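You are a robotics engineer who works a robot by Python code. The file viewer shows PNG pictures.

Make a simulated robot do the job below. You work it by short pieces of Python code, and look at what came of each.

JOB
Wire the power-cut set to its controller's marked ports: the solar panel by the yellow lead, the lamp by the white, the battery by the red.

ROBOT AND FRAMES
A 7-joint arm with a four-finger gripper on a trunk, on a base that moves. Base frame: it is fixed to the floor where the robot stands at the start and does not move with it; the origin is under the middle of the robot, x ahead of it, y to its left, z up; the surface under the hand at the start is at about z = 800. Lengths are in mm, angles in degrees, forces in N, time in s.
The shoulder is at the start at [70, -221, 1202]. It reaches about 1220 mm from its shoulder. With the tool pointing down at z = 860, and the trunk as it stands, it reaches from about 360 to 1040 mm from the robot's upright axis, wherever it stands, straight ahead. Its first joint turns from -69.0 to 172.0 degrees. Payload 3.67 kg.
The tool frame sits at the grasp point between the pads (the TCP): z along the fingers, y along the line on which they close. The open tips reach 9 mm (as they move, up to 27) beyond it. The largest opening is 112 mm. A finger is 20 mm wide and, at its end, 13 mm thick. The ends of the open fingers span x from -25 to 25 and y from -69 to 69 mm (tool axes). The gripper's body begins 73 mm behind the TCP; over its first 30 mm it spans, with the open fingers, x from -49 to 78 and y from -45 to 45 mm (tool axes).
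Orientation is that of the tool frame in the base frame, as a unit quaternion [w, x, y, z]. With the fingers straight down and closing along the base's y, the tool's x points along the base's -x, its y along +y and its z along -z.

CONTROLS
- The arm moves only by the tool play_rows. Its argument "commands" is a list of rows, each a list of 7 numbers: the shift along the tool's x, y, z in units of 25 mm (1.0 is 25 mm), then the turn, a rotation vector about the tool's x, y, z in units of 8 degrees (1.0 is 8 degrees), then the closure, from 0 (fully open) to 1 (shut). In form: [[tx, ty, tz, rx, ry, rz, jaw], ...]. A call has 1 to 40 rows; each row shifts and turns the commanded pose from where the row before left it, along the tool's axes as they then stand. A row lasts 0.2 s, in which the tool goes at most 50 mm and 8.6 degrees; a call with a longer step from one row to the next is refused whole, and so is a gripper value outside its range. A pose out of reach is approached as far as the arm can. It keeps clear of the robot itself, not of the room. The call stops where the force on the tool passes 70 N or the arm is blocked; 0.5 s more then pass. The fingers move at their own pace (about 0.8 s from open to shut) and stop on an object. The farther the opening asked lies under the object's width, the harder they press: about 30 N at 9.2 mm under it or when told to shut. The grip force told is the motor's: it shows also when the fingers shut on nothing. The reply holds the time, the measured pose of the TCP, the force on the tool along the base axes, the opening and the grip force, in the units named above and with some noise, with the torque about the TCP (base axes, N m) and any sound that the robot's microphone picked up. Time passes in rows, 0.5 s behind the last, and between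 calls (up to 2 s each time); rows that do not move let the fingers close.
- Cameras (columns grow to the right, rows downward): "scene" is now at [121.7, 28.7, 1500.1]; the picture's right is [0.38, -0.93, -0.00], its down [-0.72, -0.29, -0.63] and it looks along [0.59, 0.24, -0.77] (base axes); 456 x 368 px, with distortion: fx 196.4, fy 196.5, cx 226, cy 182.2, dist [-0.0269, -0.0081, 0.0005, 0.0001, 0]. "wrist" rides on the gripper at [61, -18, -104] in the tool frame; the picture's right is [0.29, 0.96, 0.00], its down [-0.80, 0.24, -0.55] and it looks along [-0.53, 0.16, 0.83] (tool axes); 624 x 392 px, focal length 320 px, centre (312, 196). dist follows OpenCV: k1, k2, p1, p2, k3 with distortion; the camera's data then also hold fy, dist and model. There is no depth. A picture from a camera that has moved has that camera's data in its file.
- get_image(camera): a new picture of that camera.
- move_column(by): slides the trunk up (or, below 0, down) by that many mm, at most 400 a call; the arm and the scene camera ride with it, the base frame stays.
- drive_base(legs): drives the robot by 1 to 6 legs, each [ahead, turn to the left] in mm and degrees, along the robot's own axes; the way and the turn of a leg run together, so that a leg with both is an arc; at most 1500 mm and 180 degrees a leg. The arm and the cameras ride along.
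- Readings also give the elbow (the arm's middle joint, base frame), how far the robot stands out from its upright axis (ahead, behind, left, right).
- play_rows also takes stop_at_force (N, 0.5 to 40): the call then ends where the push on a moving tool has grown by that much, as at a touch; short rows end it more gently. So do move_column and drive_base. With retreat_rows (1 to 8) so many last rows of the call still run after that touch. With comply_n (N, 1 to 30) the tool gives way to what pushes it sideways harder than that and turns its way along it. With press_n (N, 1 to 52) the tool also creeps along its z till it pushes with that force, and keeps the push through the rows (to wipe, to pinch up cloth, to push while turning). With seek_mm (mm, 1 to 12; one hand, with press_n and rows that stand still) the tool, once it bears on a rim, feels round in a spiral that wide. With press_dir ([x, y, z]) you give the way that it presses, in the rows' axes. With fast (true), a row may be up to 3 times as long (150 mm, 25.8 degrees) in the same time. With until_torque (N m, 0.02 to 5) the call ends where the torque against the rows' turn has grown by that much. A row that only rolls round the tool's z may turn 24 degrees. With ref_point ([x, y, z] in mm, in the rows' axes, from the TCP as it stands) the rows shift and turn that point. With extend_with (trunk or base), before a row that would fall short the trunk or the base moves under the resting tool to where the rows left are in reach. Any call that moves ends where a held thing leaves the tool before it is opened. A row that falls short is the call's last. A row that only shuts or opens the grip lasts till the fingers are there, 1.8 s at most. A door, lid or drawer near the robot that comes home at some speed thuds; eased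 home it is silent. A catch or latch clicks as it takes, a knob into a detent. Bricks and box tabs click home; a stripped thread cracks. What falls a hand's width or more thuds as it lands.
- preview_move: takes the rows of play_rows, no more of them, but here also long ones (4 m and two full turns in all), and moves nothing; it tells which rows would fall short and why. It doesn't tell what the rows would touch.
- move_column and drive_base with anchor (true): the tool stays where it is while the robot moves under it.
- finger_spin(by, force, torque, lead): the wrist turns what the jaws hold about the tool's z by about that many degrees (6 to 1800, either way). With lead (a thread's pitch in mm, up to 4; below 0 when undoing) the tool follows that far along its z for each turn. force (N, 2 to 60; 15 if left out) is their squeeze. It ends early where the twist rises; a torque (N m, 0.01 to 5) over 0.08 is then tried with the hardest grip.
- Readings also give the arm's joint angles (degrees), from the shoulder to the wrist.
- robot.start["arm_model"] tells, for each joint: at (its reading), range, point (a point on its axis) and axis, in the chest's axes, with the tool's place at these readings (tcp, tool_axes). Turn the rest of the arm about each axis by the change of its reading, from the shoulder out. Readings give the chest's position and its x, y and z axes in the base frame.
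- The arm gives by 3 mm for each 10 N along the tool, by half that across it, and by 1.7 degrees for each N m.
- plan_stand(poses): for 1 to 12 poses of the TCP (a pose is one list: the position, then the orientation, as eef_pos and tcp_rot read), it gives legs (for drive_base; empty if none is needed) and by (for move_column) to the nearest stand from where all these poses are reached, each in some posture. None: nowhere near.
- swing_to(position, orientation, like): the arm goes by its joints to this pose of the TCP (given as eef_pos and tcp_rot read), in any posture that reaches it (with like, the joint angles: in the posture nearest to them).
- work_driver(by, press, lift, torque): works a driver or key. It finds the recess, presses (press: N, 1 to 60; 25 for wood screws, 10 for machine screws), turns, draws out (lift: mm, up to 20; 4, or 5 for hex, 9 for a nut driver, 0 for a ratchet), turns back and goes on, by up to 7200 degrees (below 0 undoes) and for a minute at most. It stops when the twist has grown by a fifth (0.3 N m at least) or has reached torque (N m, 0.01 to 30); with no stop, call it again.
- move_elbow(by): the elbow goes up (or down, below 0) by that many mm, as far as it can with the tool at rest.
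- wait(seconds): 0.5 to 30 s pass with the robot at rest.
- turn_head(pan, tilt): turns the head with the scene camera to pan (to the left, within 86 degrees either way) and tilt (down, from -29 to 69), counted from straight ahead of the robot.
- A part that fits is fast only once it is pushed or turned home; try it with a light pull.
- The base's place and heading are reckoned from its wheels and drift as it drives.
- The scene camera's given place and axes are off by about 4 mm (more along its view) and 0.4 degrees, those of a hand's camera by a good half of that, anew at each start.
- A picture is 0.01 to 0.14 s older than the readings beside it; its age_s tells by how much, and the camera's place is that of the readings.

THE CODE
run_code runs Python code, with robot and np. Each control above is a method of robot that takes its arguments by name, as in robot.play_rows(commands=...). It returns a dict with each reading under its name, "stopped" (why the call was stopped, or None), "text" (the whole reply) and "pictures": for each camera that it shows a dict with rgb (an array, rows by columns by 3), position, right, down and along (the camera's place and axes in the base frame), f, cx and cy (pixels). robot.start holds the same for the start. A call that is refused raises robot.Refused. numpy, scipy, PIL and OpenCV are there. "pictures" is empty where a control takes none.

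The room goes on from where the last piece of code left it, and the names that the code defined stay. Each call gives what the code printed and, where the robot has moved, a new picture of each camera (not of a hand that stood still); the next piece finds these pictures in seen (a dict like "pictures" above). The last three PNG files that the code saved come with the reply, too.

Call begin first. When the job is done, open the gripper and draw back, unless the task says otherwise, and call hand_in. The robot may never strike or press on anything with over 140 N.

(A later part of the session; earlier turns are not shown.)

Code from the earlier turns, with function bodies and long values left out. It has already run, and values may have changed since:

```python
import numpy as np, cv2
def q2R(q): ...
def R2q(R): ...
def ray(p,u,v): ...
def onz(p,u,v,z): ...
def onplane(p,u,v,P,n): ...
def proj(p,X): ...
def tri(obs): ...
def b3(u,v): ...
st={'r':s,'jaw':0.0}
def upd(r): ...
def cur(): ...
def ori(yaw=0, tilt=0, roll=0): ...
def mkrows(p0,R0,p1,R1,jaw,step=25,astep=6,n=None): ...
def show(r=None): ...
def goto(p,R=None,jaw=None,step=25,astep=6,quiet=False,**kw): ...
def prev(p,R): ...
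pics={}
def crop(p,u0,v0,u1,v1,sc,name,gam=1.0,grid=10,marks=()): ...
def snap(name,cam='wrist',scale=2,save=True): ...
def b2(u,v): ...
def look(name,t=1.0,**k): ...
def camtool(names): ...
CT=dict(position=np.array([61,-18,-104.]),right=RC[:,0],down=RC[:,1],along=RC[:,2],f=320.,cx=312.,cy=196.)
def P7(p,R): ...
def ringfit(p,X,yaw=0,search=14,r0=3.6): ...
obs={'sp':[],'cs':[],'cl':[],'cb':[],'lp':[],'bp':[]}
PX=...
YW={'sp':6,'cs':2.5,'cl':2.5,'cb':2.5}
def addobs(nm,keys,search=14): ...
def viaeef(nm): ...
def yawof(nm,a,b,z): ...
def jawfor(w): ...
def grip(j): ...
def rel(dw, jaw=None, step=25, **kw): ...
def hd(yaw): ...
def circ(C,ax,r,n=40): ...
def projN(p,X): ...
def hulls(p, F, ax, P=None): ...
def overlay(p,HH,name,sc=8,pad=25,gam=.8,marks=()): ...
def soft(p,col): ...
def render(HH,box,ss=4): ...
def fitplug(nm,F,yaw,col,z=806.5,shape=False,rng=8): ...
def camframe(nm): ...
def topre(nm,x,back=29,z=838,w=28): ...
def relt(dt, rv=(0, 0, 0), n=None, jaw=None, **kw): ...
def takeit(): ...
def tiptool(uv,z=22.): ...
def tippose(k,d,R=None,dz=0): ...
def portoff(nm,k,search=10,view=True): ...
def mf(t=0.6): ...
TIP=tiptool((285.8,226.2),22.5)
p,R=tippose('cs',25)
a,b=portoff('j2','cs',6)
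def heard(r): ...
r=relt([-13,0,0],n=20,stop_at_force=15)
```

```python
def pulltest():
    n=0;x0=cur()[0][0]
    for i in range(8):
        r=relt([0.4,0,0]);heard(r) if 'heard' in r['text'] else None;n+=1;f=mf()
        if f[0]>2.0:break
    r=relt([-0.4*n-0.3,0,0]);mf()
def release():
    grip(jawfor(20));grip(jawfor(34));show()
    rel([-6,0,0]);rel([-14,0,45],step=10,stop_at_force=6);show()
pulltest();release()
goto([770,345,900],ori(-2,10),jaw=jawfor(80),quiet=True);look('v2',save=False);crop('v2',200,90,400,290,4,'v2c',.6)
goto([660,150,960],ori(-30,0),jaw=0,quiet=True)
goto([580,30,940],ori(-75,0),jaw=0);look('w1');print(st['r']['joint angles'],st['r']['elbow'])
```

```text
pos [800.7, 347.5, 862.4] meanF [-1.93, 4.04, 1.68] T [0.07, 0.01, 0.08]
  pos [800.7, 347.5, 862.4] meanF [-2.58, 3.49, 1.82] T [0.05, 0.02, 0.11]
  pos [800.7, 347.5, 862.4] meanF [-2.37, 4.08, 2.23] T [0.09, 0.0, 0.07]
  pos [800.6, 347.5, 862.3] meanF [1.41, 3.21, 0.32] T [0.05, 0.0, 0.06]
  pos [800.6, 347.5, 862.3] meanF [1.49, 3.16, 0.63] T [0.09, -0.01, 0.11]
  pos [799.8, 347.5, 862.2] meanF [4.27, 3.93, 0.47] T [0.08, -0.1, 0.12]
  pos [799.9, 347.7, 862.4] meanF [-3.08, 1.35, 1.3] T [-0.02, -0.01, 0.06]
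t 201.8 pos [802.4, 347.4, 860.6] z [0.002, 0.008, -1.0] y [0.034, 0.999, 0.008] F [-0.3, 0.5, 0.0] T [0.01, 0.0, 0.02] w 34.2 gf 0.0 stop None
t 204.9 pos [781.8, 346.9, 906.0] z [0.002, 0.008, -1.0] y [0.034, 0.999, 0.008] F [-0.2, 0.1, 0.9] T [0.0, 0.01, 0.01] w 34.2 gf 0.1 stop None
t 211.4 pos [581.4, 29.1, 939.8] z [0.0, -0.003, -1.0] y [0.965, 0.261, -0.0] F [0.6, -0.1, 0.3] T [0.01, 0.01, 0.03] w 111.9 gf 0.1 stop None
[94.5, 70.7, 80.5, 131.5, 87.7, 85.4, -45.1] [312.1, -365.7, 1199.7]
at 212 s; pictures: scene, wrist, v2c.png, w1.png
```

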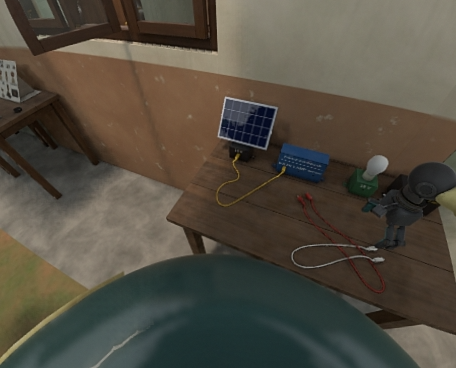

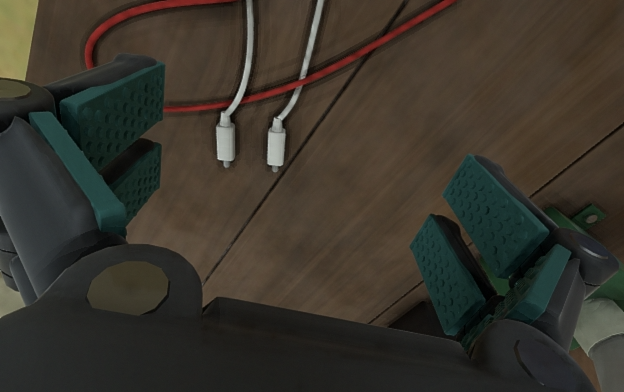

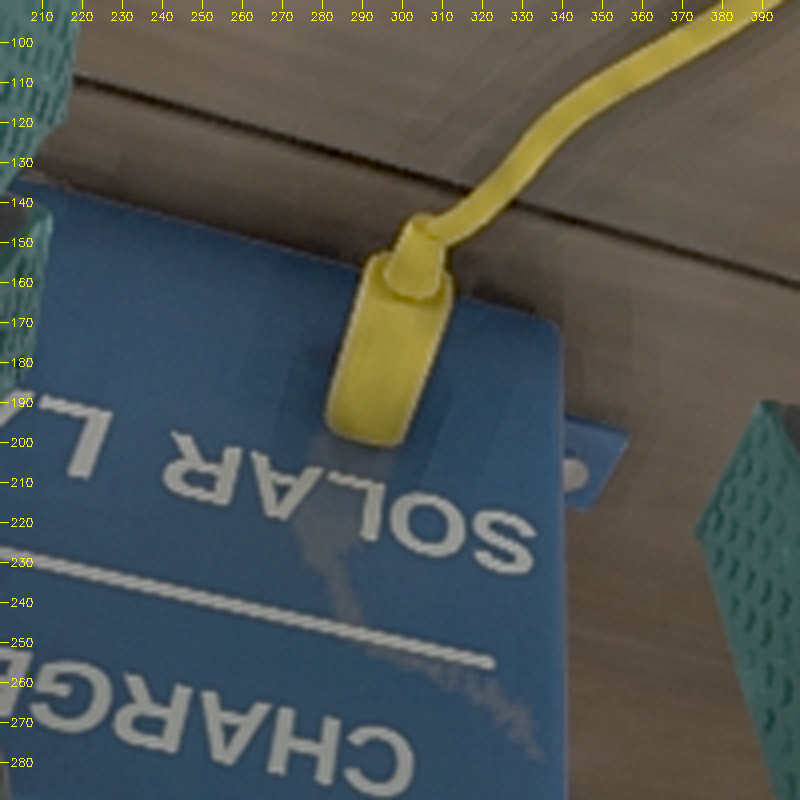

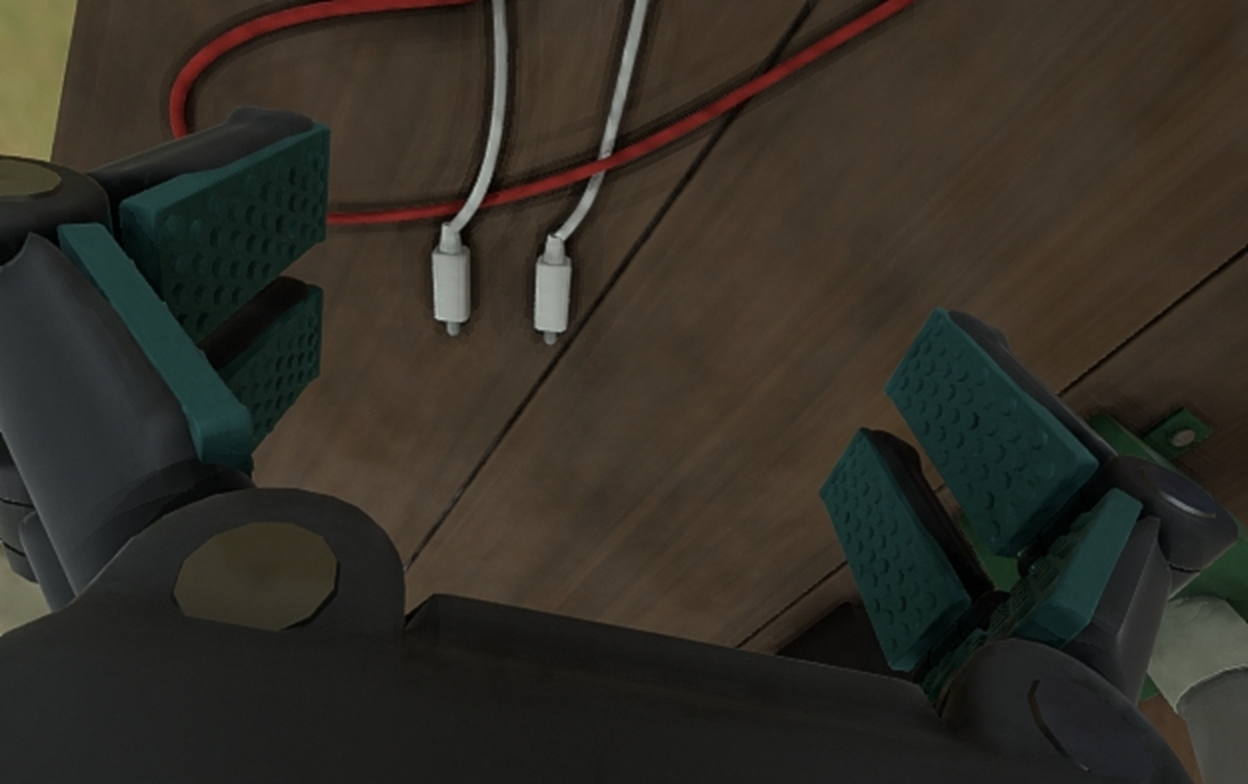

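```python
goto([560,100,960],ori(-75,-10));look('w2')
goto([700,30,960],ori(0,20),quiet=True);look('l3',save=False)
snap('sc1','scene',save=False);crop('sc1',280,140,440,300,6,'sc1c',.8)
PX['lp']=np.array([826,11,838.5]);PX['bp']=np.array([816,-184,838.5])
goto([745,20,880],ori(0,25),quiet=True);look('l4');addobs('l3',['lp'],12);addobs('l4',['lp'],14)
```

```text
t 213.6 pos [560.3, 100.4, 960.9] z [-0.049, 0.159, -0.986] y [0.967, 0.255, -0.007] F [-0.3, -0.7, -0.2] T [0.04, 0.05, 0.0] w 111.9 gf 0.0 stop None
l3 lp [266.89 156.87] [267.11 155.98] 3.77 19.1
l4 lp [277.23 189.48] [275.48 187.4 ] 3.66 23.3
at 221 s; pictures: scene, wrist, w2.png, sc1c.png, l4.png
```

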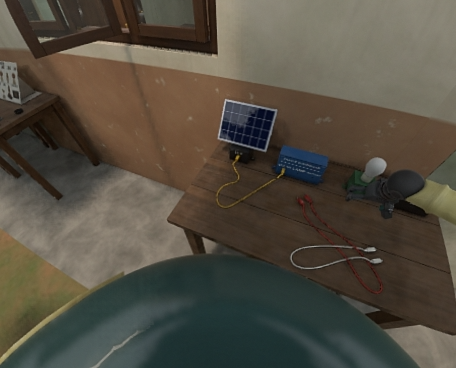

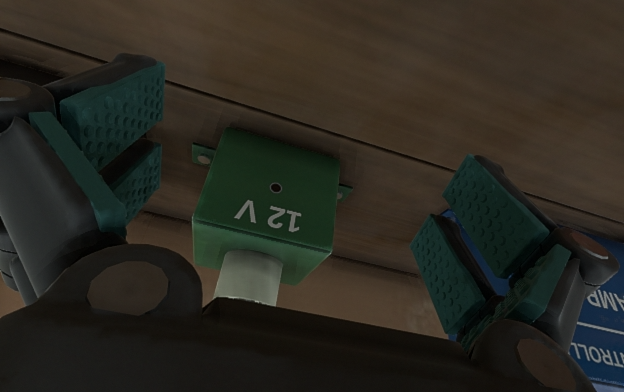

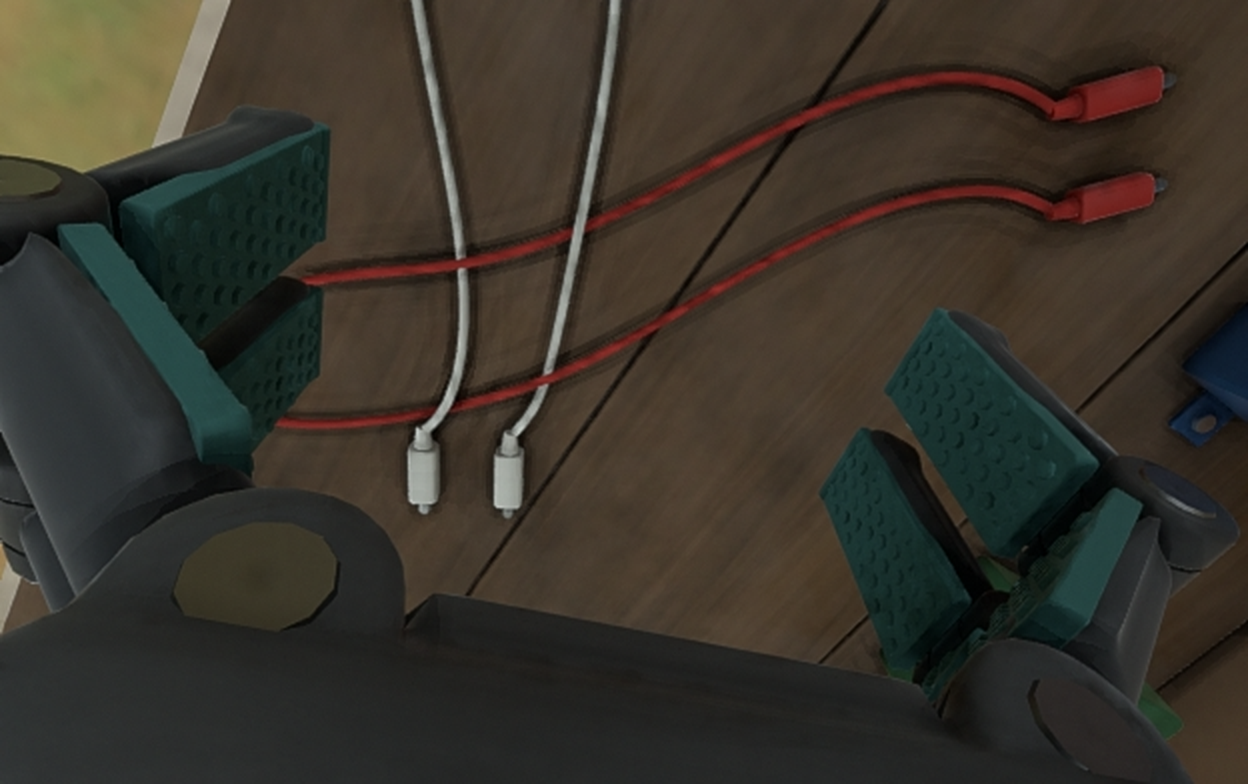

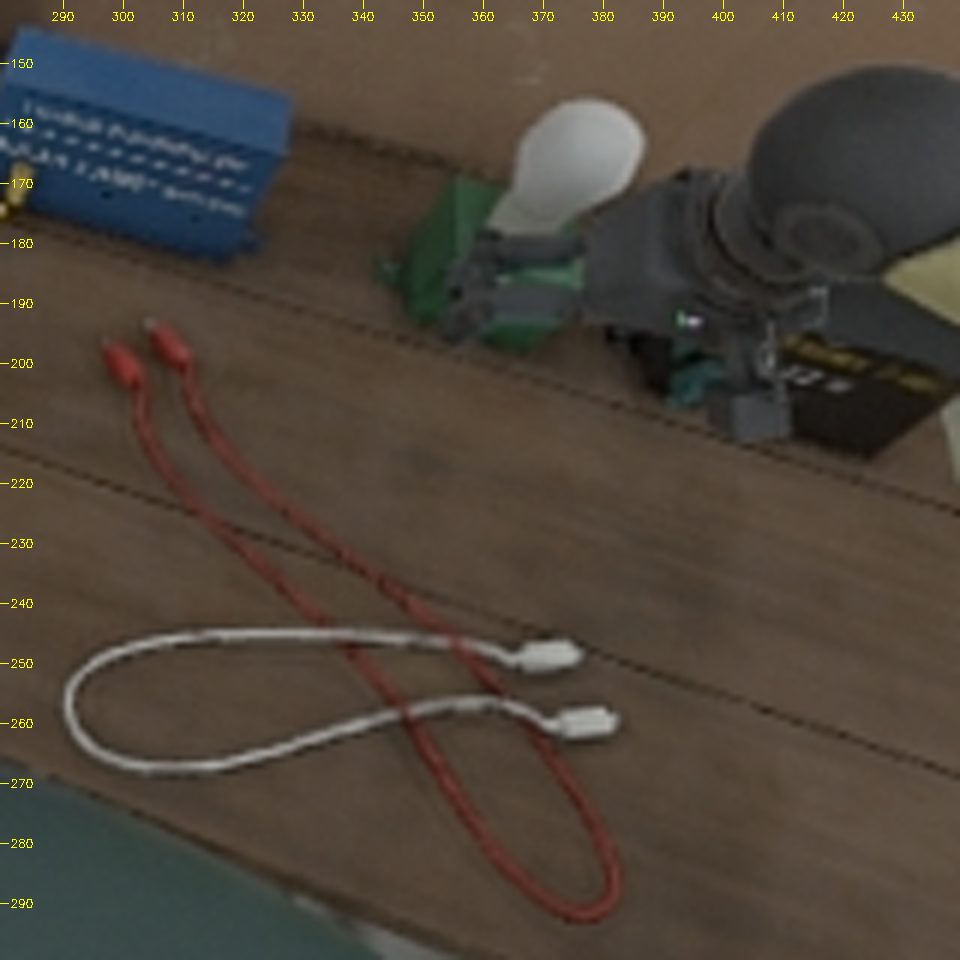

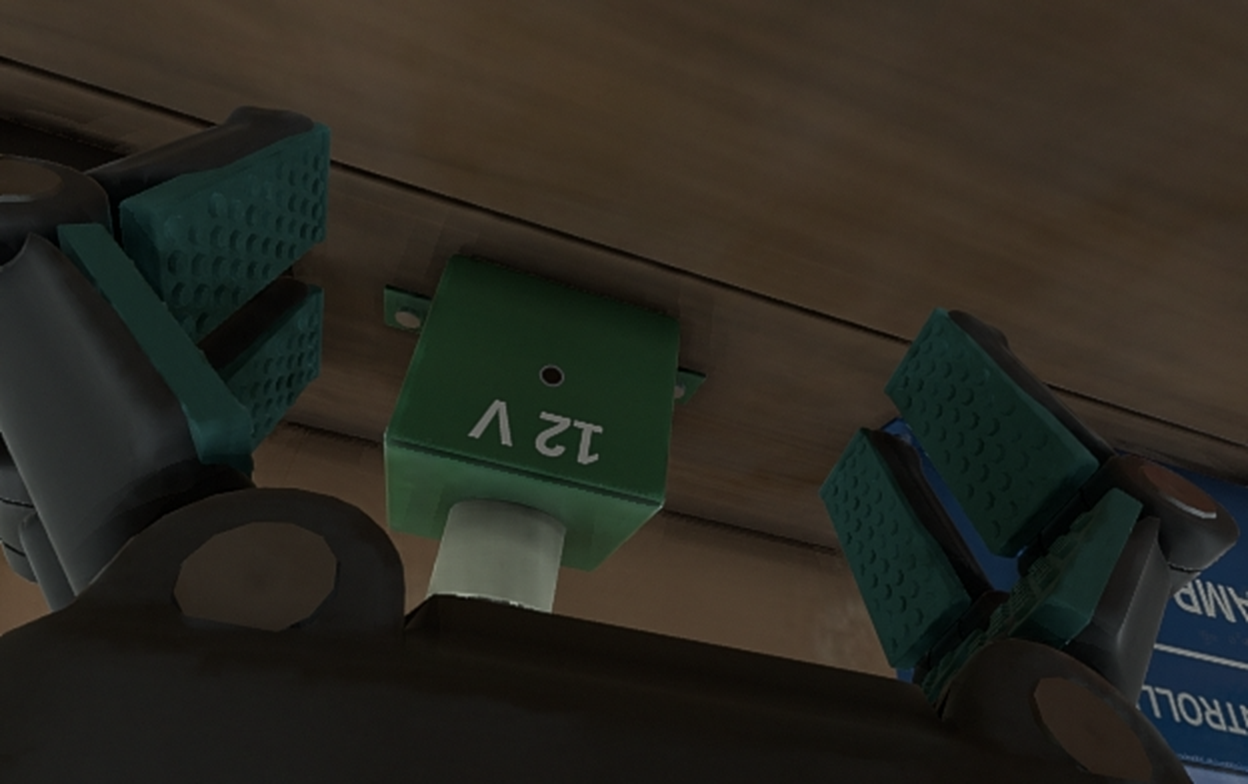

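```python
goto([780,-20,865],ori(18,12),quiet=True);look('l5',save=False);addobs('l5',['lp'],10)
goto([780,50,865],ori(-20,12),quiet=True);look('l6',save=False);addobs('l6',['lp'],10)
print(tri([(pics[n],u,v) for n,u,v in obs['lp']]))
goto([720,10,960],ori(0,30),quiet=True)
goto([740,10,990],ori(0,45),quiet=True);look('l7')
goto([760,110,990],ori(-40,40),quiet=True);look('l8')
```

```text
l5 lp [313.12 222.56] [314.77 222.43] 3.68 24.7
l6 lp [249.57 209.98] [245.62 206.36] 3.71 24.4
(array([822.54,  10.13, 840.03]), [array([-0.88, -0.67]), array([0.91, 1.02]), array([ 0.45, -1.58]), array([0.58, 1.39])])
at 233 s; pictures: scene, wrist, l7.png, l8.png
```

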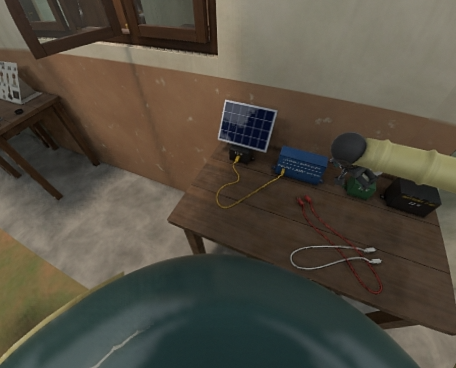

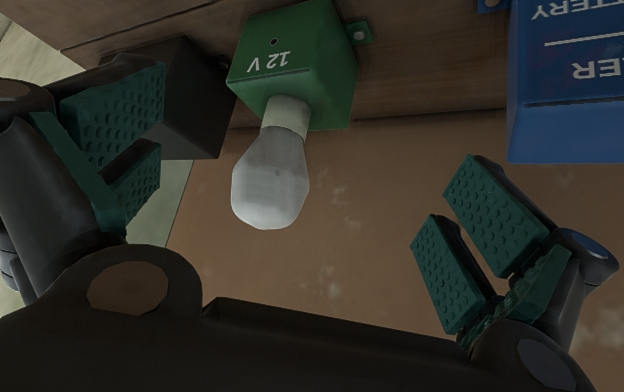

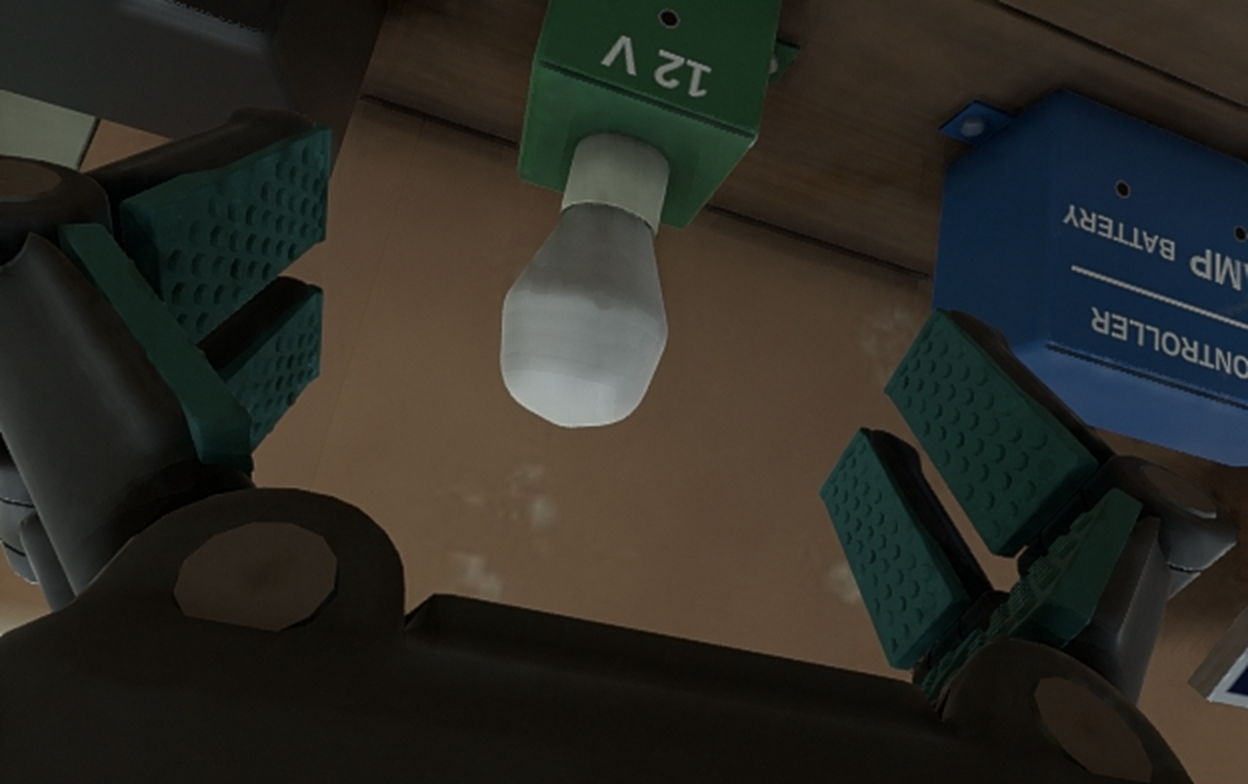

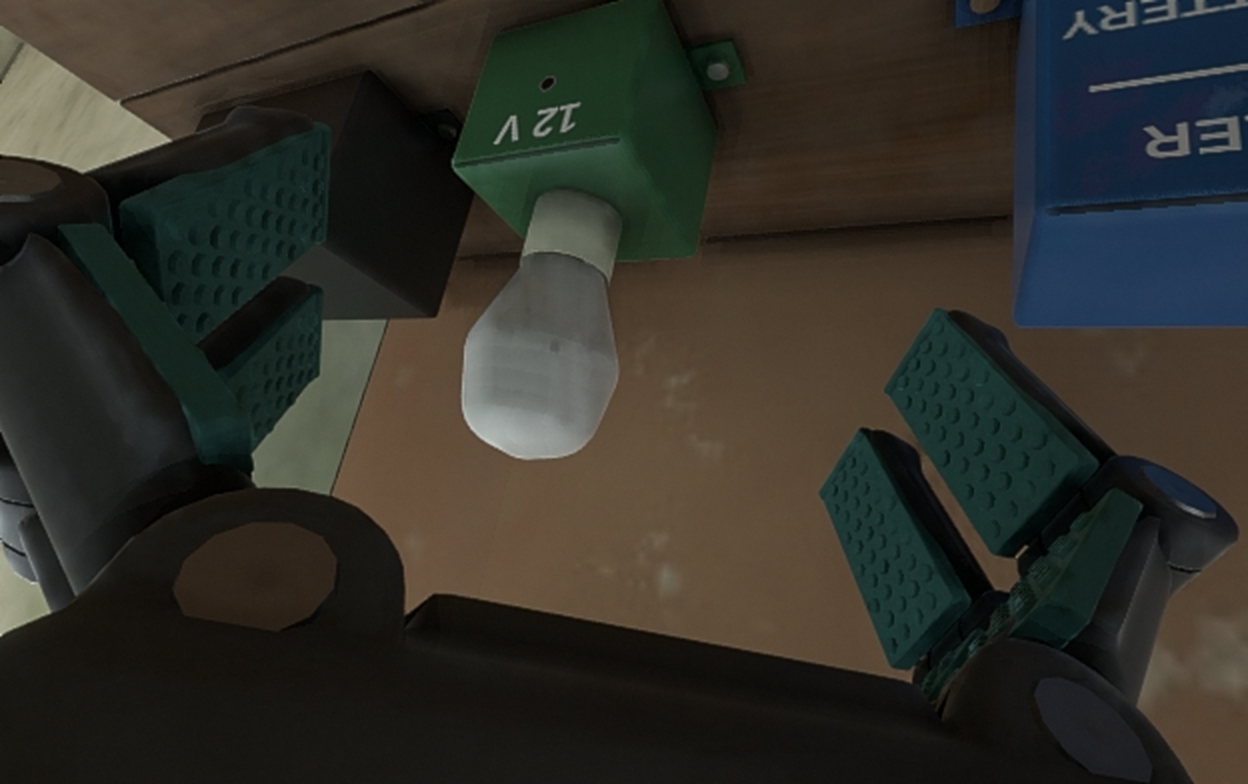

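```python
addobs('l7',['lp'],8);addobs('l8',['lp'],8)
X,e=tri([(pics[n],u,v) for n,u,v in obs['lp']]);print(X,np.round(e,1).tolist())
B,e=tri([(pics['l7'],*b2(584,338)),(pics['l8'],*b2(540,372))]);print('bulb',B,e,41.5/320*((B-pics['l7']['position'])@pics['l7']['along']))
print('ctrl corner',tri([(pics['l7'],*b2(1043,343)),(pics['l8'],*b2(1040,212))]))
print('lamp yaw',yawof('l4',b2(453,254),b2(678,316),800),yawof('l4',b2(389,433),b2(661,501),870),yawof('l7',b2(543,61),b2(752,135),870))
for n,uv in [('W1',b2(452,318)),('W2',b2(551,328))]: print(n,onz(pics['w1'],*uv,809))
print(onz(pics['w1'],*b2(450,228),806.5),onz(pics['w1'],*b2(556,240),806.5))
```

```text
l7 lp [333.72  10.69] [334.09   8.79] 3.68 16.1
l8 lp [276.8   45.27] [273.24  41.33] 3.79 13.7
[822.25  10.3  839.88] [[-0.6, -1.0], [1.3, 0.7], [1.0, -1.9], [0.8, 0.8], [-0.3, -0.6], [0.1, 2.1]]
bulb [863.83   9.44 951.57] [array([ 0.47, -1.26]), array([-0.17,  1.23])] 32.13952902298388
ctrl corner (array([831.63, 182.94, 917.56]), [array([ 0.37, -0.59]), array([-0.23,  1.04])])
lamp yaw (np.float64(-0.47), array([824.5 , -32.05, 800.  ]), array([825.16,  49.86, 800.  ])) (np.float64(-3.91), array([824.83, -32.13, 870.  ]), array([830.55,  51.67, 870.  ])) (np.float64(-2.78), array([826.27, -28.69, 870.  ]), array([830.15,  51.31, 870.  ]))
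W1 [550.41 -54.31 809.  ]
W2 [586.9  -36.92 809.  ]
[534.49 -20.81 806.5 ] [570.91  -3.65 806.5 ]
at 233 s; pictures: none, as the robot has not moved
```

```python
PX['lp']=np.array([823.3,10.3,839.2]);YW['lp']=-2
goto([680,60,980],ori(-40,10),quiet=True)
Fg=np.array([551,-55,0])
goto([*(Fg-hd(-64.6)*28)[:2],900],ori(-64.6),jaw=jawfor(50),quiet=True)
goto([*(Fg-hd(-64.6)*28)[:2],860],ori(-64.6));look('k1',save=False)
x=fitplug('k1',Fg,-64.6,'w');print(x);print(st['r']['joint angles'],st['r']['elbow'])
```

```text
t 237.3 pos [538.6, -29.5, 858.6] z [-0.002, -0.003, -1.0] y [0.903, 0.429, -0.003] F [0.0, -0.2, 0.5] T [0.0, -0.02, 0.01] w 50.3 gf 0.0 stop None
[550.36 -56.2  -65.15]
[86.7, 78.8, 76.1, 132.8, 77.7, 78.2, -60.6] [239.9, -388.7, 1185.9]
at 238 s; pictures: scene, wrist, k1_fit.png
```

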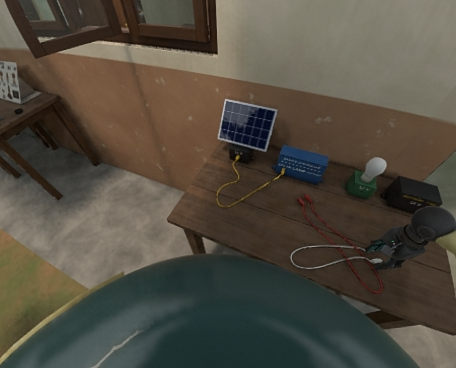

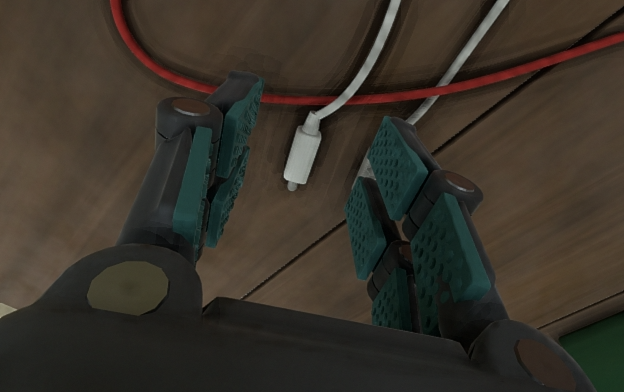

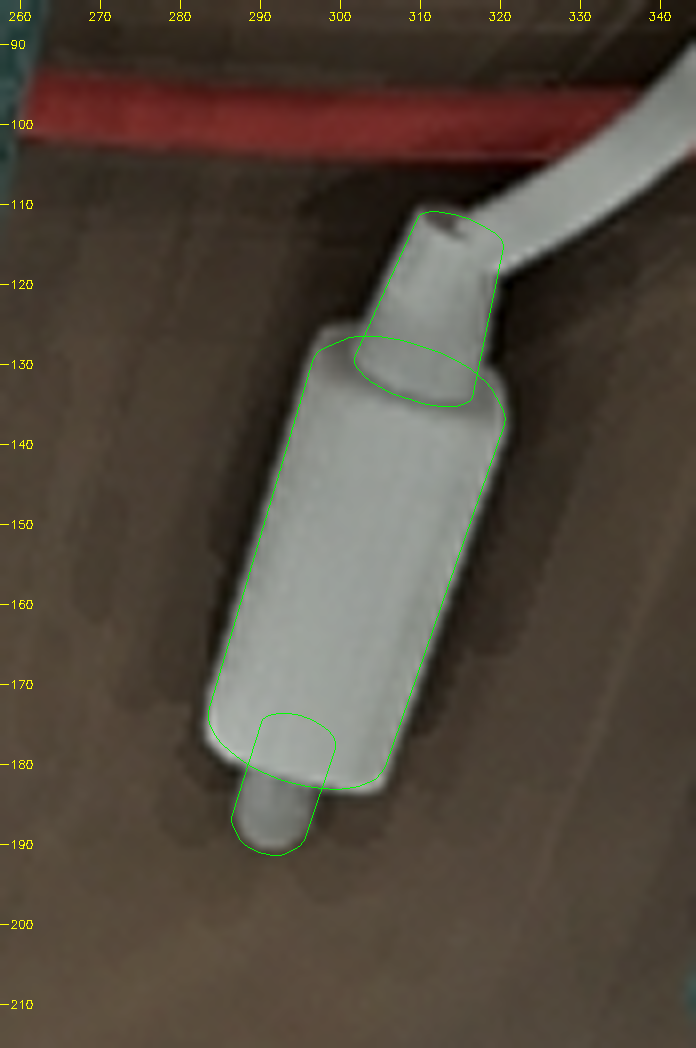

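```python
def touchdown():
    r=relt([0,0,15],n=17,stop_at_force=2.5);show();relt([0,0,-1.0])
def closeon():
    grip(jawfor(20));grip(jawfor(15));grip(1.0);upd(robot.wait(seconds=0.5));show()
topre('k1',x,back=-1,z=845,w=28);look('k2',0.6,save=False);crop('k2',230,40,400,220,4,'k2c',.8)
relt([0,0,6],stop_at_force=3,n=3);touchdown();closeon()
relt([0,0,-3]);relt([-48,0,0],n=8,stop_at_force=5);show();relt([0,0,3],stop_at_force=4,n=3)
grip(jawfor(30));relt([30,0,0],n=6,stop_at_force=4);look('k3',0.7,save=False);show()
Pc,Rc=camframe('k3');Fg=Pc+Rc@[-29,0,22]
x=fitplug('k3',Fg,-65,'w',rng=4);Ft=Rc.T@(np.array([x[0],x[1],806.5])-Pc);print(x,Pc,Ft)
```

```text
t 241.4 pos [551.9, -55.4, 846.6] z [-0.005, 0.008, -1.0] y [0.907, 0.421, -0.001] F [1.0, -0.2, -0.3] T [-0.02, 0.03, 0.0] w 27.9 gf 0.0 stop None
t 246.8 pos [549.8, -55.4, 829.5] z [-0.005, 0.008, -1.0] y [0.907, 0.421, -0.001] F [-0.4, -0.4, 0.3] T [0.01, 0.01, 0.0] w 27.9 gf 0.0 stop stopped in row 17: the force on the tool changed by as much as was asked; the commanded pose now lies on the row's line, as far along as the tool got
t 250.1 pos [551.4, -55.1, 829.8] z [-0.003, 0.002, -1.0] y [0.907, 0.421, -0.002] F [1.0, 0.0, 0.4] T [0.01, 0.0, -0.02] w 13.2 gf 29.8 stop None
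t 253.1 pos [570.3, -98.6, 833.3] z [-0.003, 0.002, -1.0] y [0.907, 0.421, -0.002] F [0.0, -0.8, 0.7] T [-0.04, 0.0, -0.01] w 13.2 gf 29.5 stop None
t 257.2 pos [558.6, -71.4, 830.0] z [-0.005, 0.003, -1.0] y [0.907, 0.421, -0.003] F [-0.1, -0.4, 0.0] T [-0.02, -0.02, -0.03] w 30.2 gf 0.1 stop None
[569.34 -99.99 -63.54] [557.37 -72.53 828.39] [-30.09  -0.69  21.7 ]
at 257 s; pictures: scene, wrist, k2c.png, k3_fit.png
```

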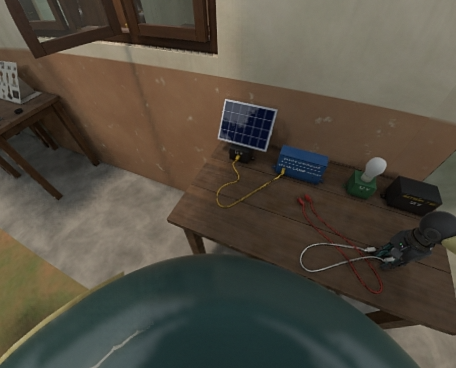

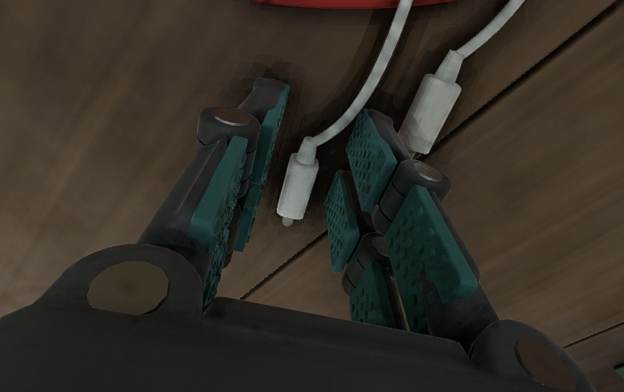

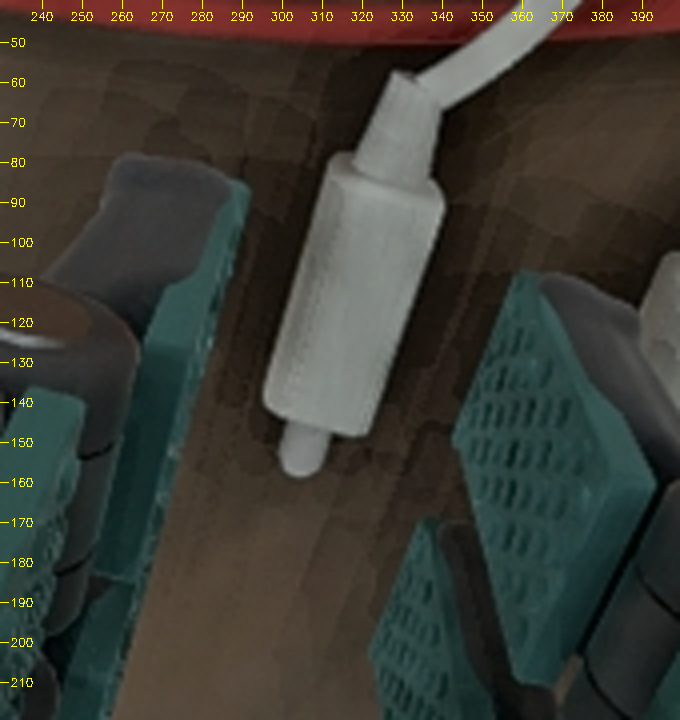

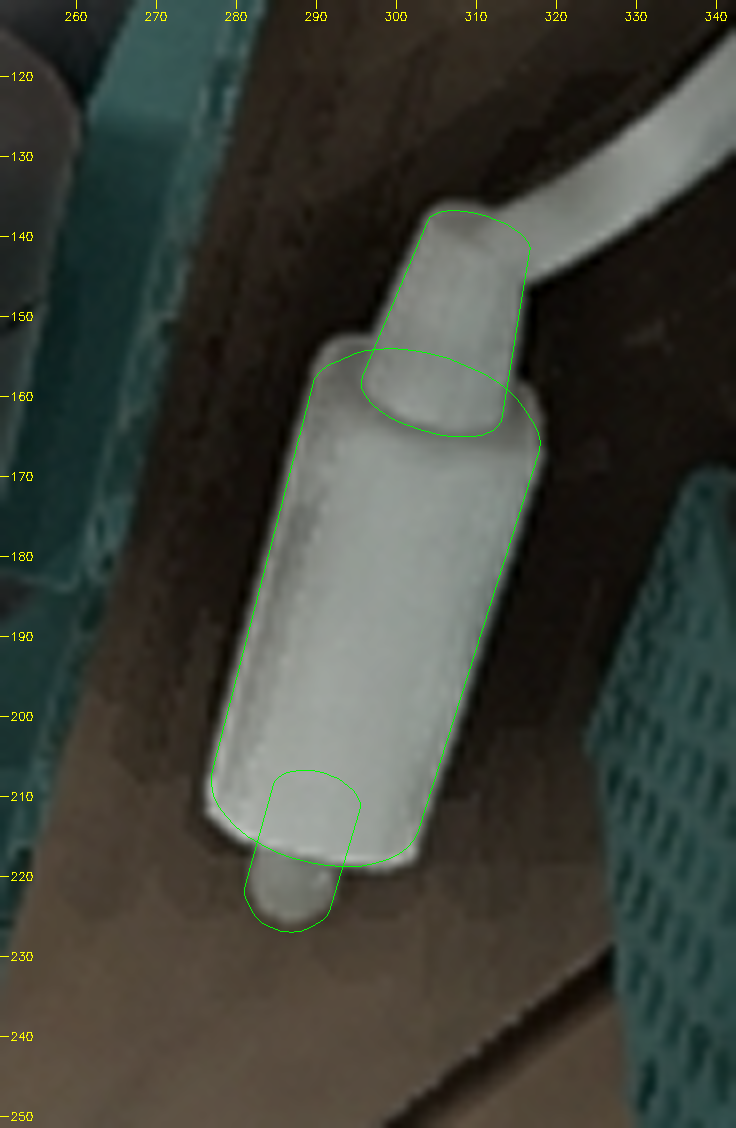

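```python
relt([-0.5,-0.5,0]);closeon()
relt([0,0,-50],n=5,stop_at_force=5);look('k4',0.6,save=False);crop('k4',260,120,350,240,8,'k4c',.8)
goto([590,30,900],ori(-40),step=12,astep=5,stop_at_force=4)
goto([660,190,890],ori(-2),step=12,astep=5,stop_at_force=4)
snap('sc2','scene',save=False);crop('sc2',260,140,440,310,5,'sc2c',.8)
```

```text
t 260.4 pos [558.5, -71.3, 829.1] z [-0.005, 0.003, -1.0] y [0.907, 0.421, -0.003] F [0.2, -0.4, 1.7] T [-0.05, -0.03, 0.0] w 13.0 gf 29.2 stop None
t 268.2 pos [588.8, 30.0, 900.4] z [0.001, -0.003, -1.0] y [0.643, 0.766, -0.001] F [0.4, -0.7, -0.6] T [0.02, 0.0, -0.02] w 13.0 gf 28.4 stop None
t 275.7 pos [657.7, 190.3, 889.3] z [0.004, -0.004, -1.0] y [0.034, 0.999, -0.004] F [1.2, 1.0, -0.1] T [-0.03, 0.02, 0.03] w 13.0 gf 29.4 stop None
at 276 s; pictures: scene, wrist, k4c.png, sc2c.png
```

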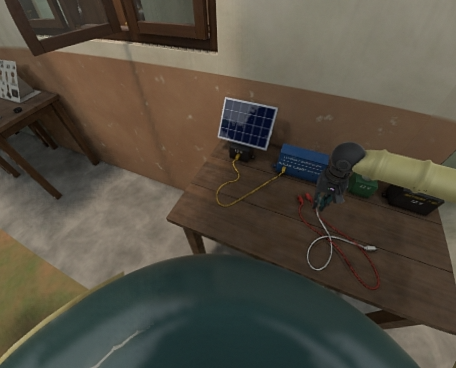

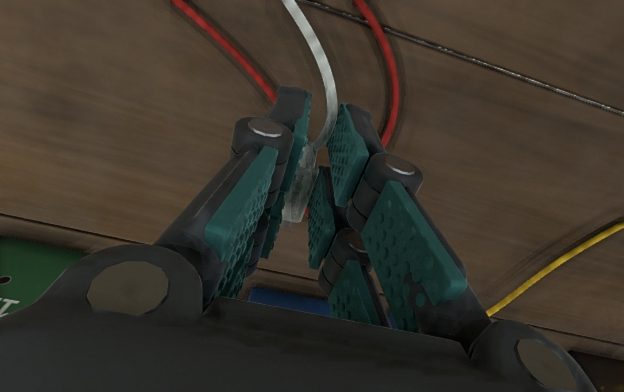

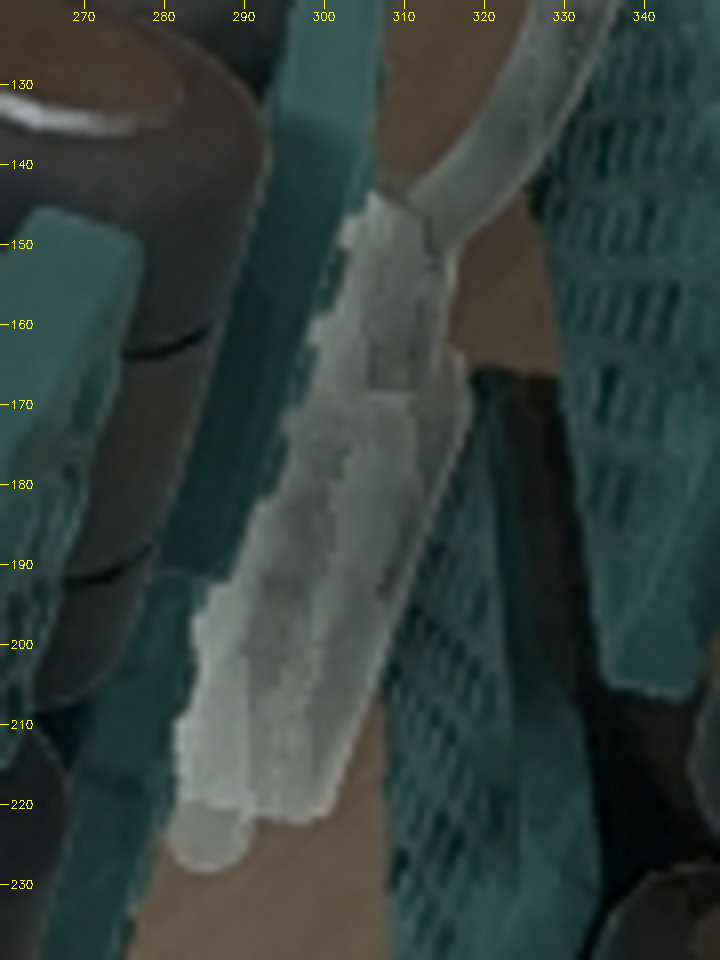

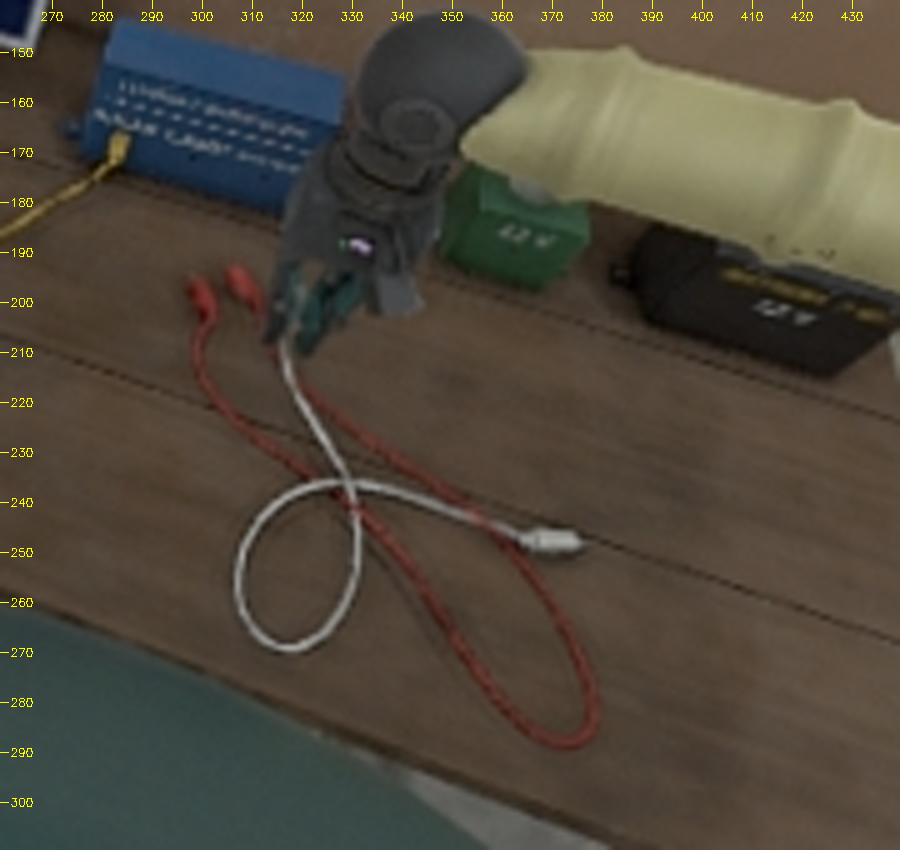

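```python
TIP=tiptool((285.9,225.0),22.0);print(TIP)
p,R=tippose('cl',60,dz=15);goto(p,R,step=12,astep=5,quiet=True,stop_at_force=4)
p,R=tippose('cl',25);goto(p,R,step=10,stop_at_force=4);look('m1');show()
a,b=portoff('m1','cl')
```

```text
[-39.81  -0.32  22.  ]
t 282.9 pos [768.1, 282.5, 858.4] z [-0.004, 0.006, -1.0] y [0.036, 0.999, 0.006] F [-0.6, 0.4, -0.7] T [0.0, -0.03, 0.03] w 13.0 gf 28.8 stop None
t 283.9 pos [767.9, 282.6, 858.8] z [-0.002, 0.008, -1.0] y [0.036, 0.999, 0.008] F [-0.2, -0.1, 0.1] T [0.0, 0.01, -0.04] w 13.0 gf 28.7 stop None
m1 ring [276.48 262.69] 3.68 29.0 world [832.32 281.23 842.32] off(tool, face known) [-23.14   0.95  -3.96] off(height known) [-27.16   1.53   0.  ]
at 284 s; pictures: scene, wrist, m1.png, m1c.png
```

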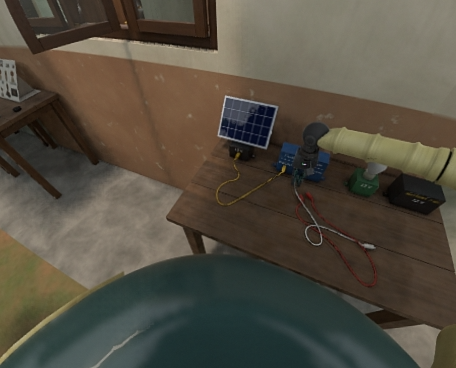

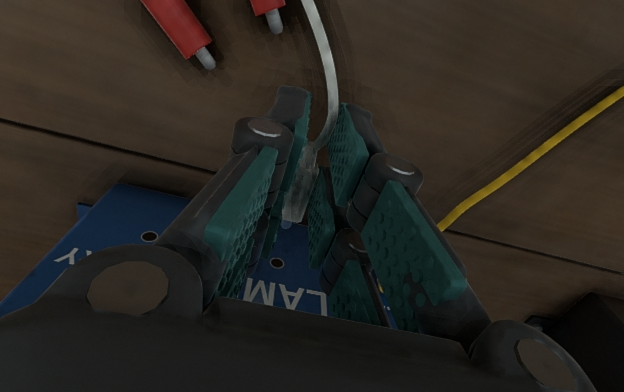

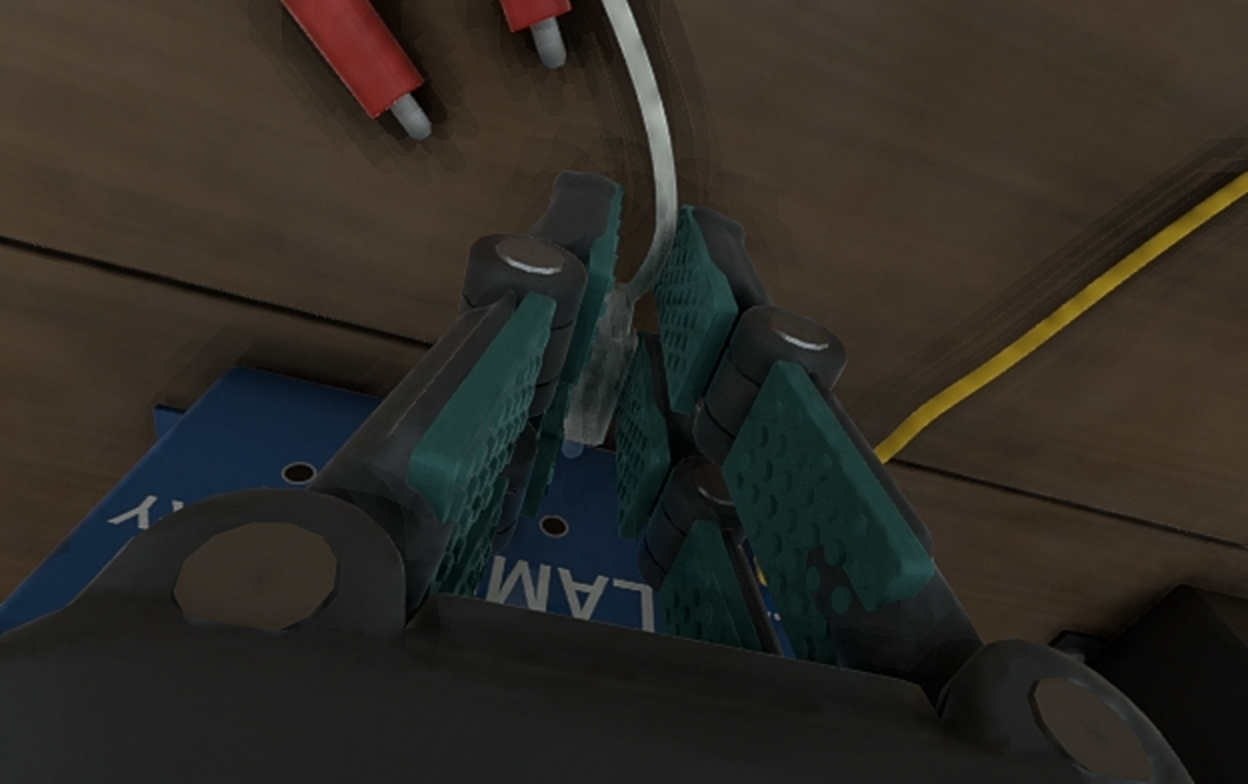

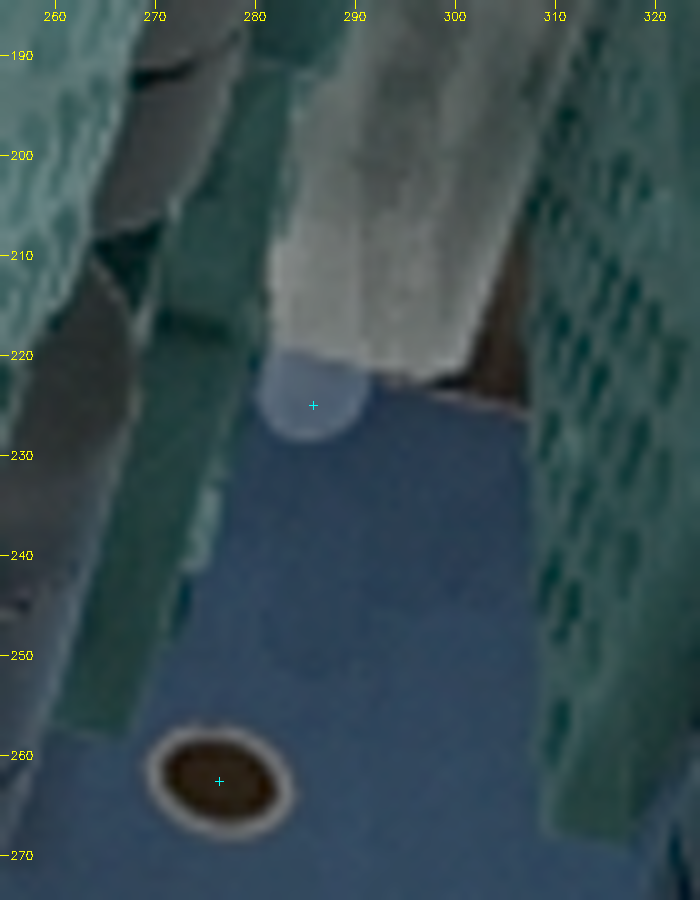

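```python
relt([-24+10,1.1,-2.8],stop_at_force=4,n=4);look('m2',save=False);show();a,b=portoff('m2','cl',6);print(camframe('m2')[0])
```

```text
t 286.1 pos [781.5, 282.0, 860.7] z [-0.002, 0.008, -1.0] y [0.036, 0.999, 0.008] F [0.3, -0.6, -0.4] T [-0.01, -0.04, -0.01] w 13.0 gf 28.7 stop None
m2 ring [282.34 240.84] 3.66 22.0 world [832.27 279.81 839.28] off(tool, face known) [-9.89  0.67 -1.01] off(height known) [-10.78   0.81   0.  ]
[782.64 281.07 860.39]
at 286 s; pictures: scene, wrist, m2c.png
```

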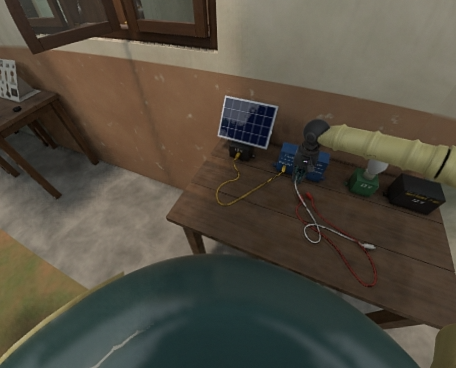

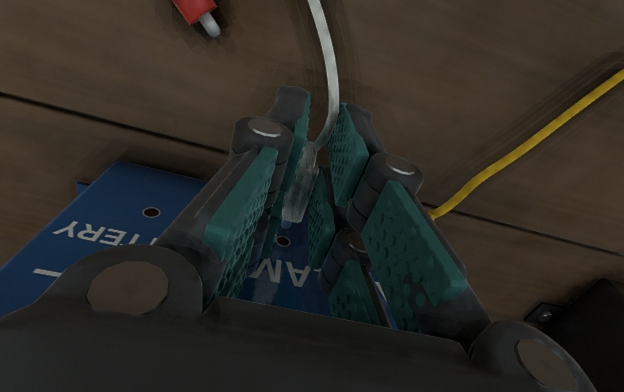

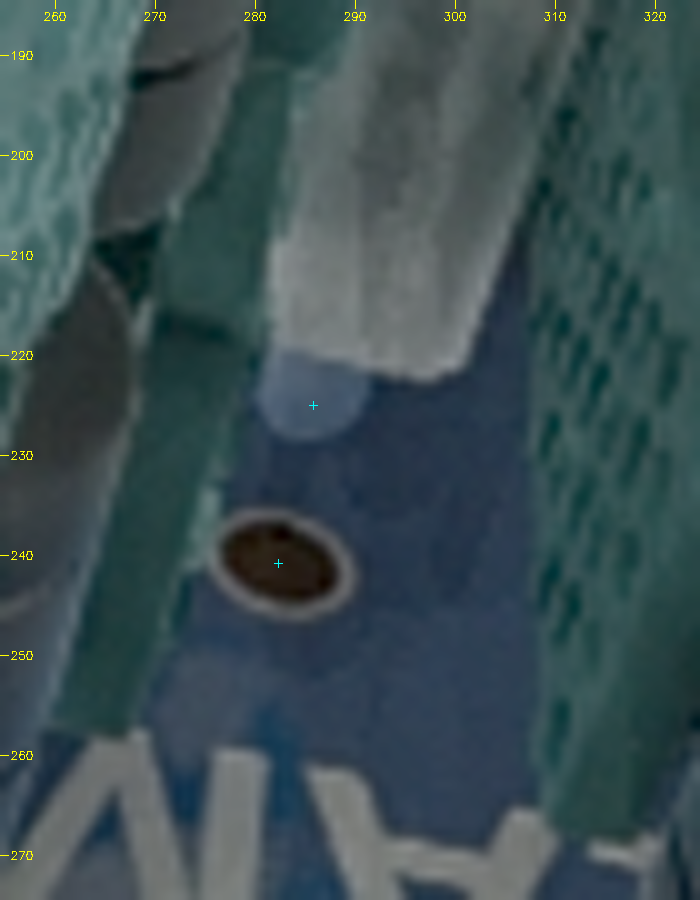

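```python
relt([0,0.8,-0.8])
r=relt([-16,0,0],n=20,stop_at_force=4);show();heard(r)
mf();snap('m3',save=False);crop('m3',255,185,325,275,10,'m3c',.6,marks=[proj(CT,TIP)])
```

```text
t 289.1 pos [789.3, 283.5, 864.5] z [-0.002, 0.008, -1.0] y [0.036, 0.999, 0.008] F [0.0, 0.7, -0.5] T [0.0, 0.02, 0.02] w 13.0 gf 28.8 stop stopped in row 10: the force on the tool changed by as much as was asked; the commanded pose now lies on the row's line, as far along as the tool got
[]
  pos [790.3, 283.5, 862.0] meanF [-0.28, -0.81, 0.27] T [-0.03, -0.05, -0.04]
at 290 s; pictures: scene, wrist, m3c.png
```

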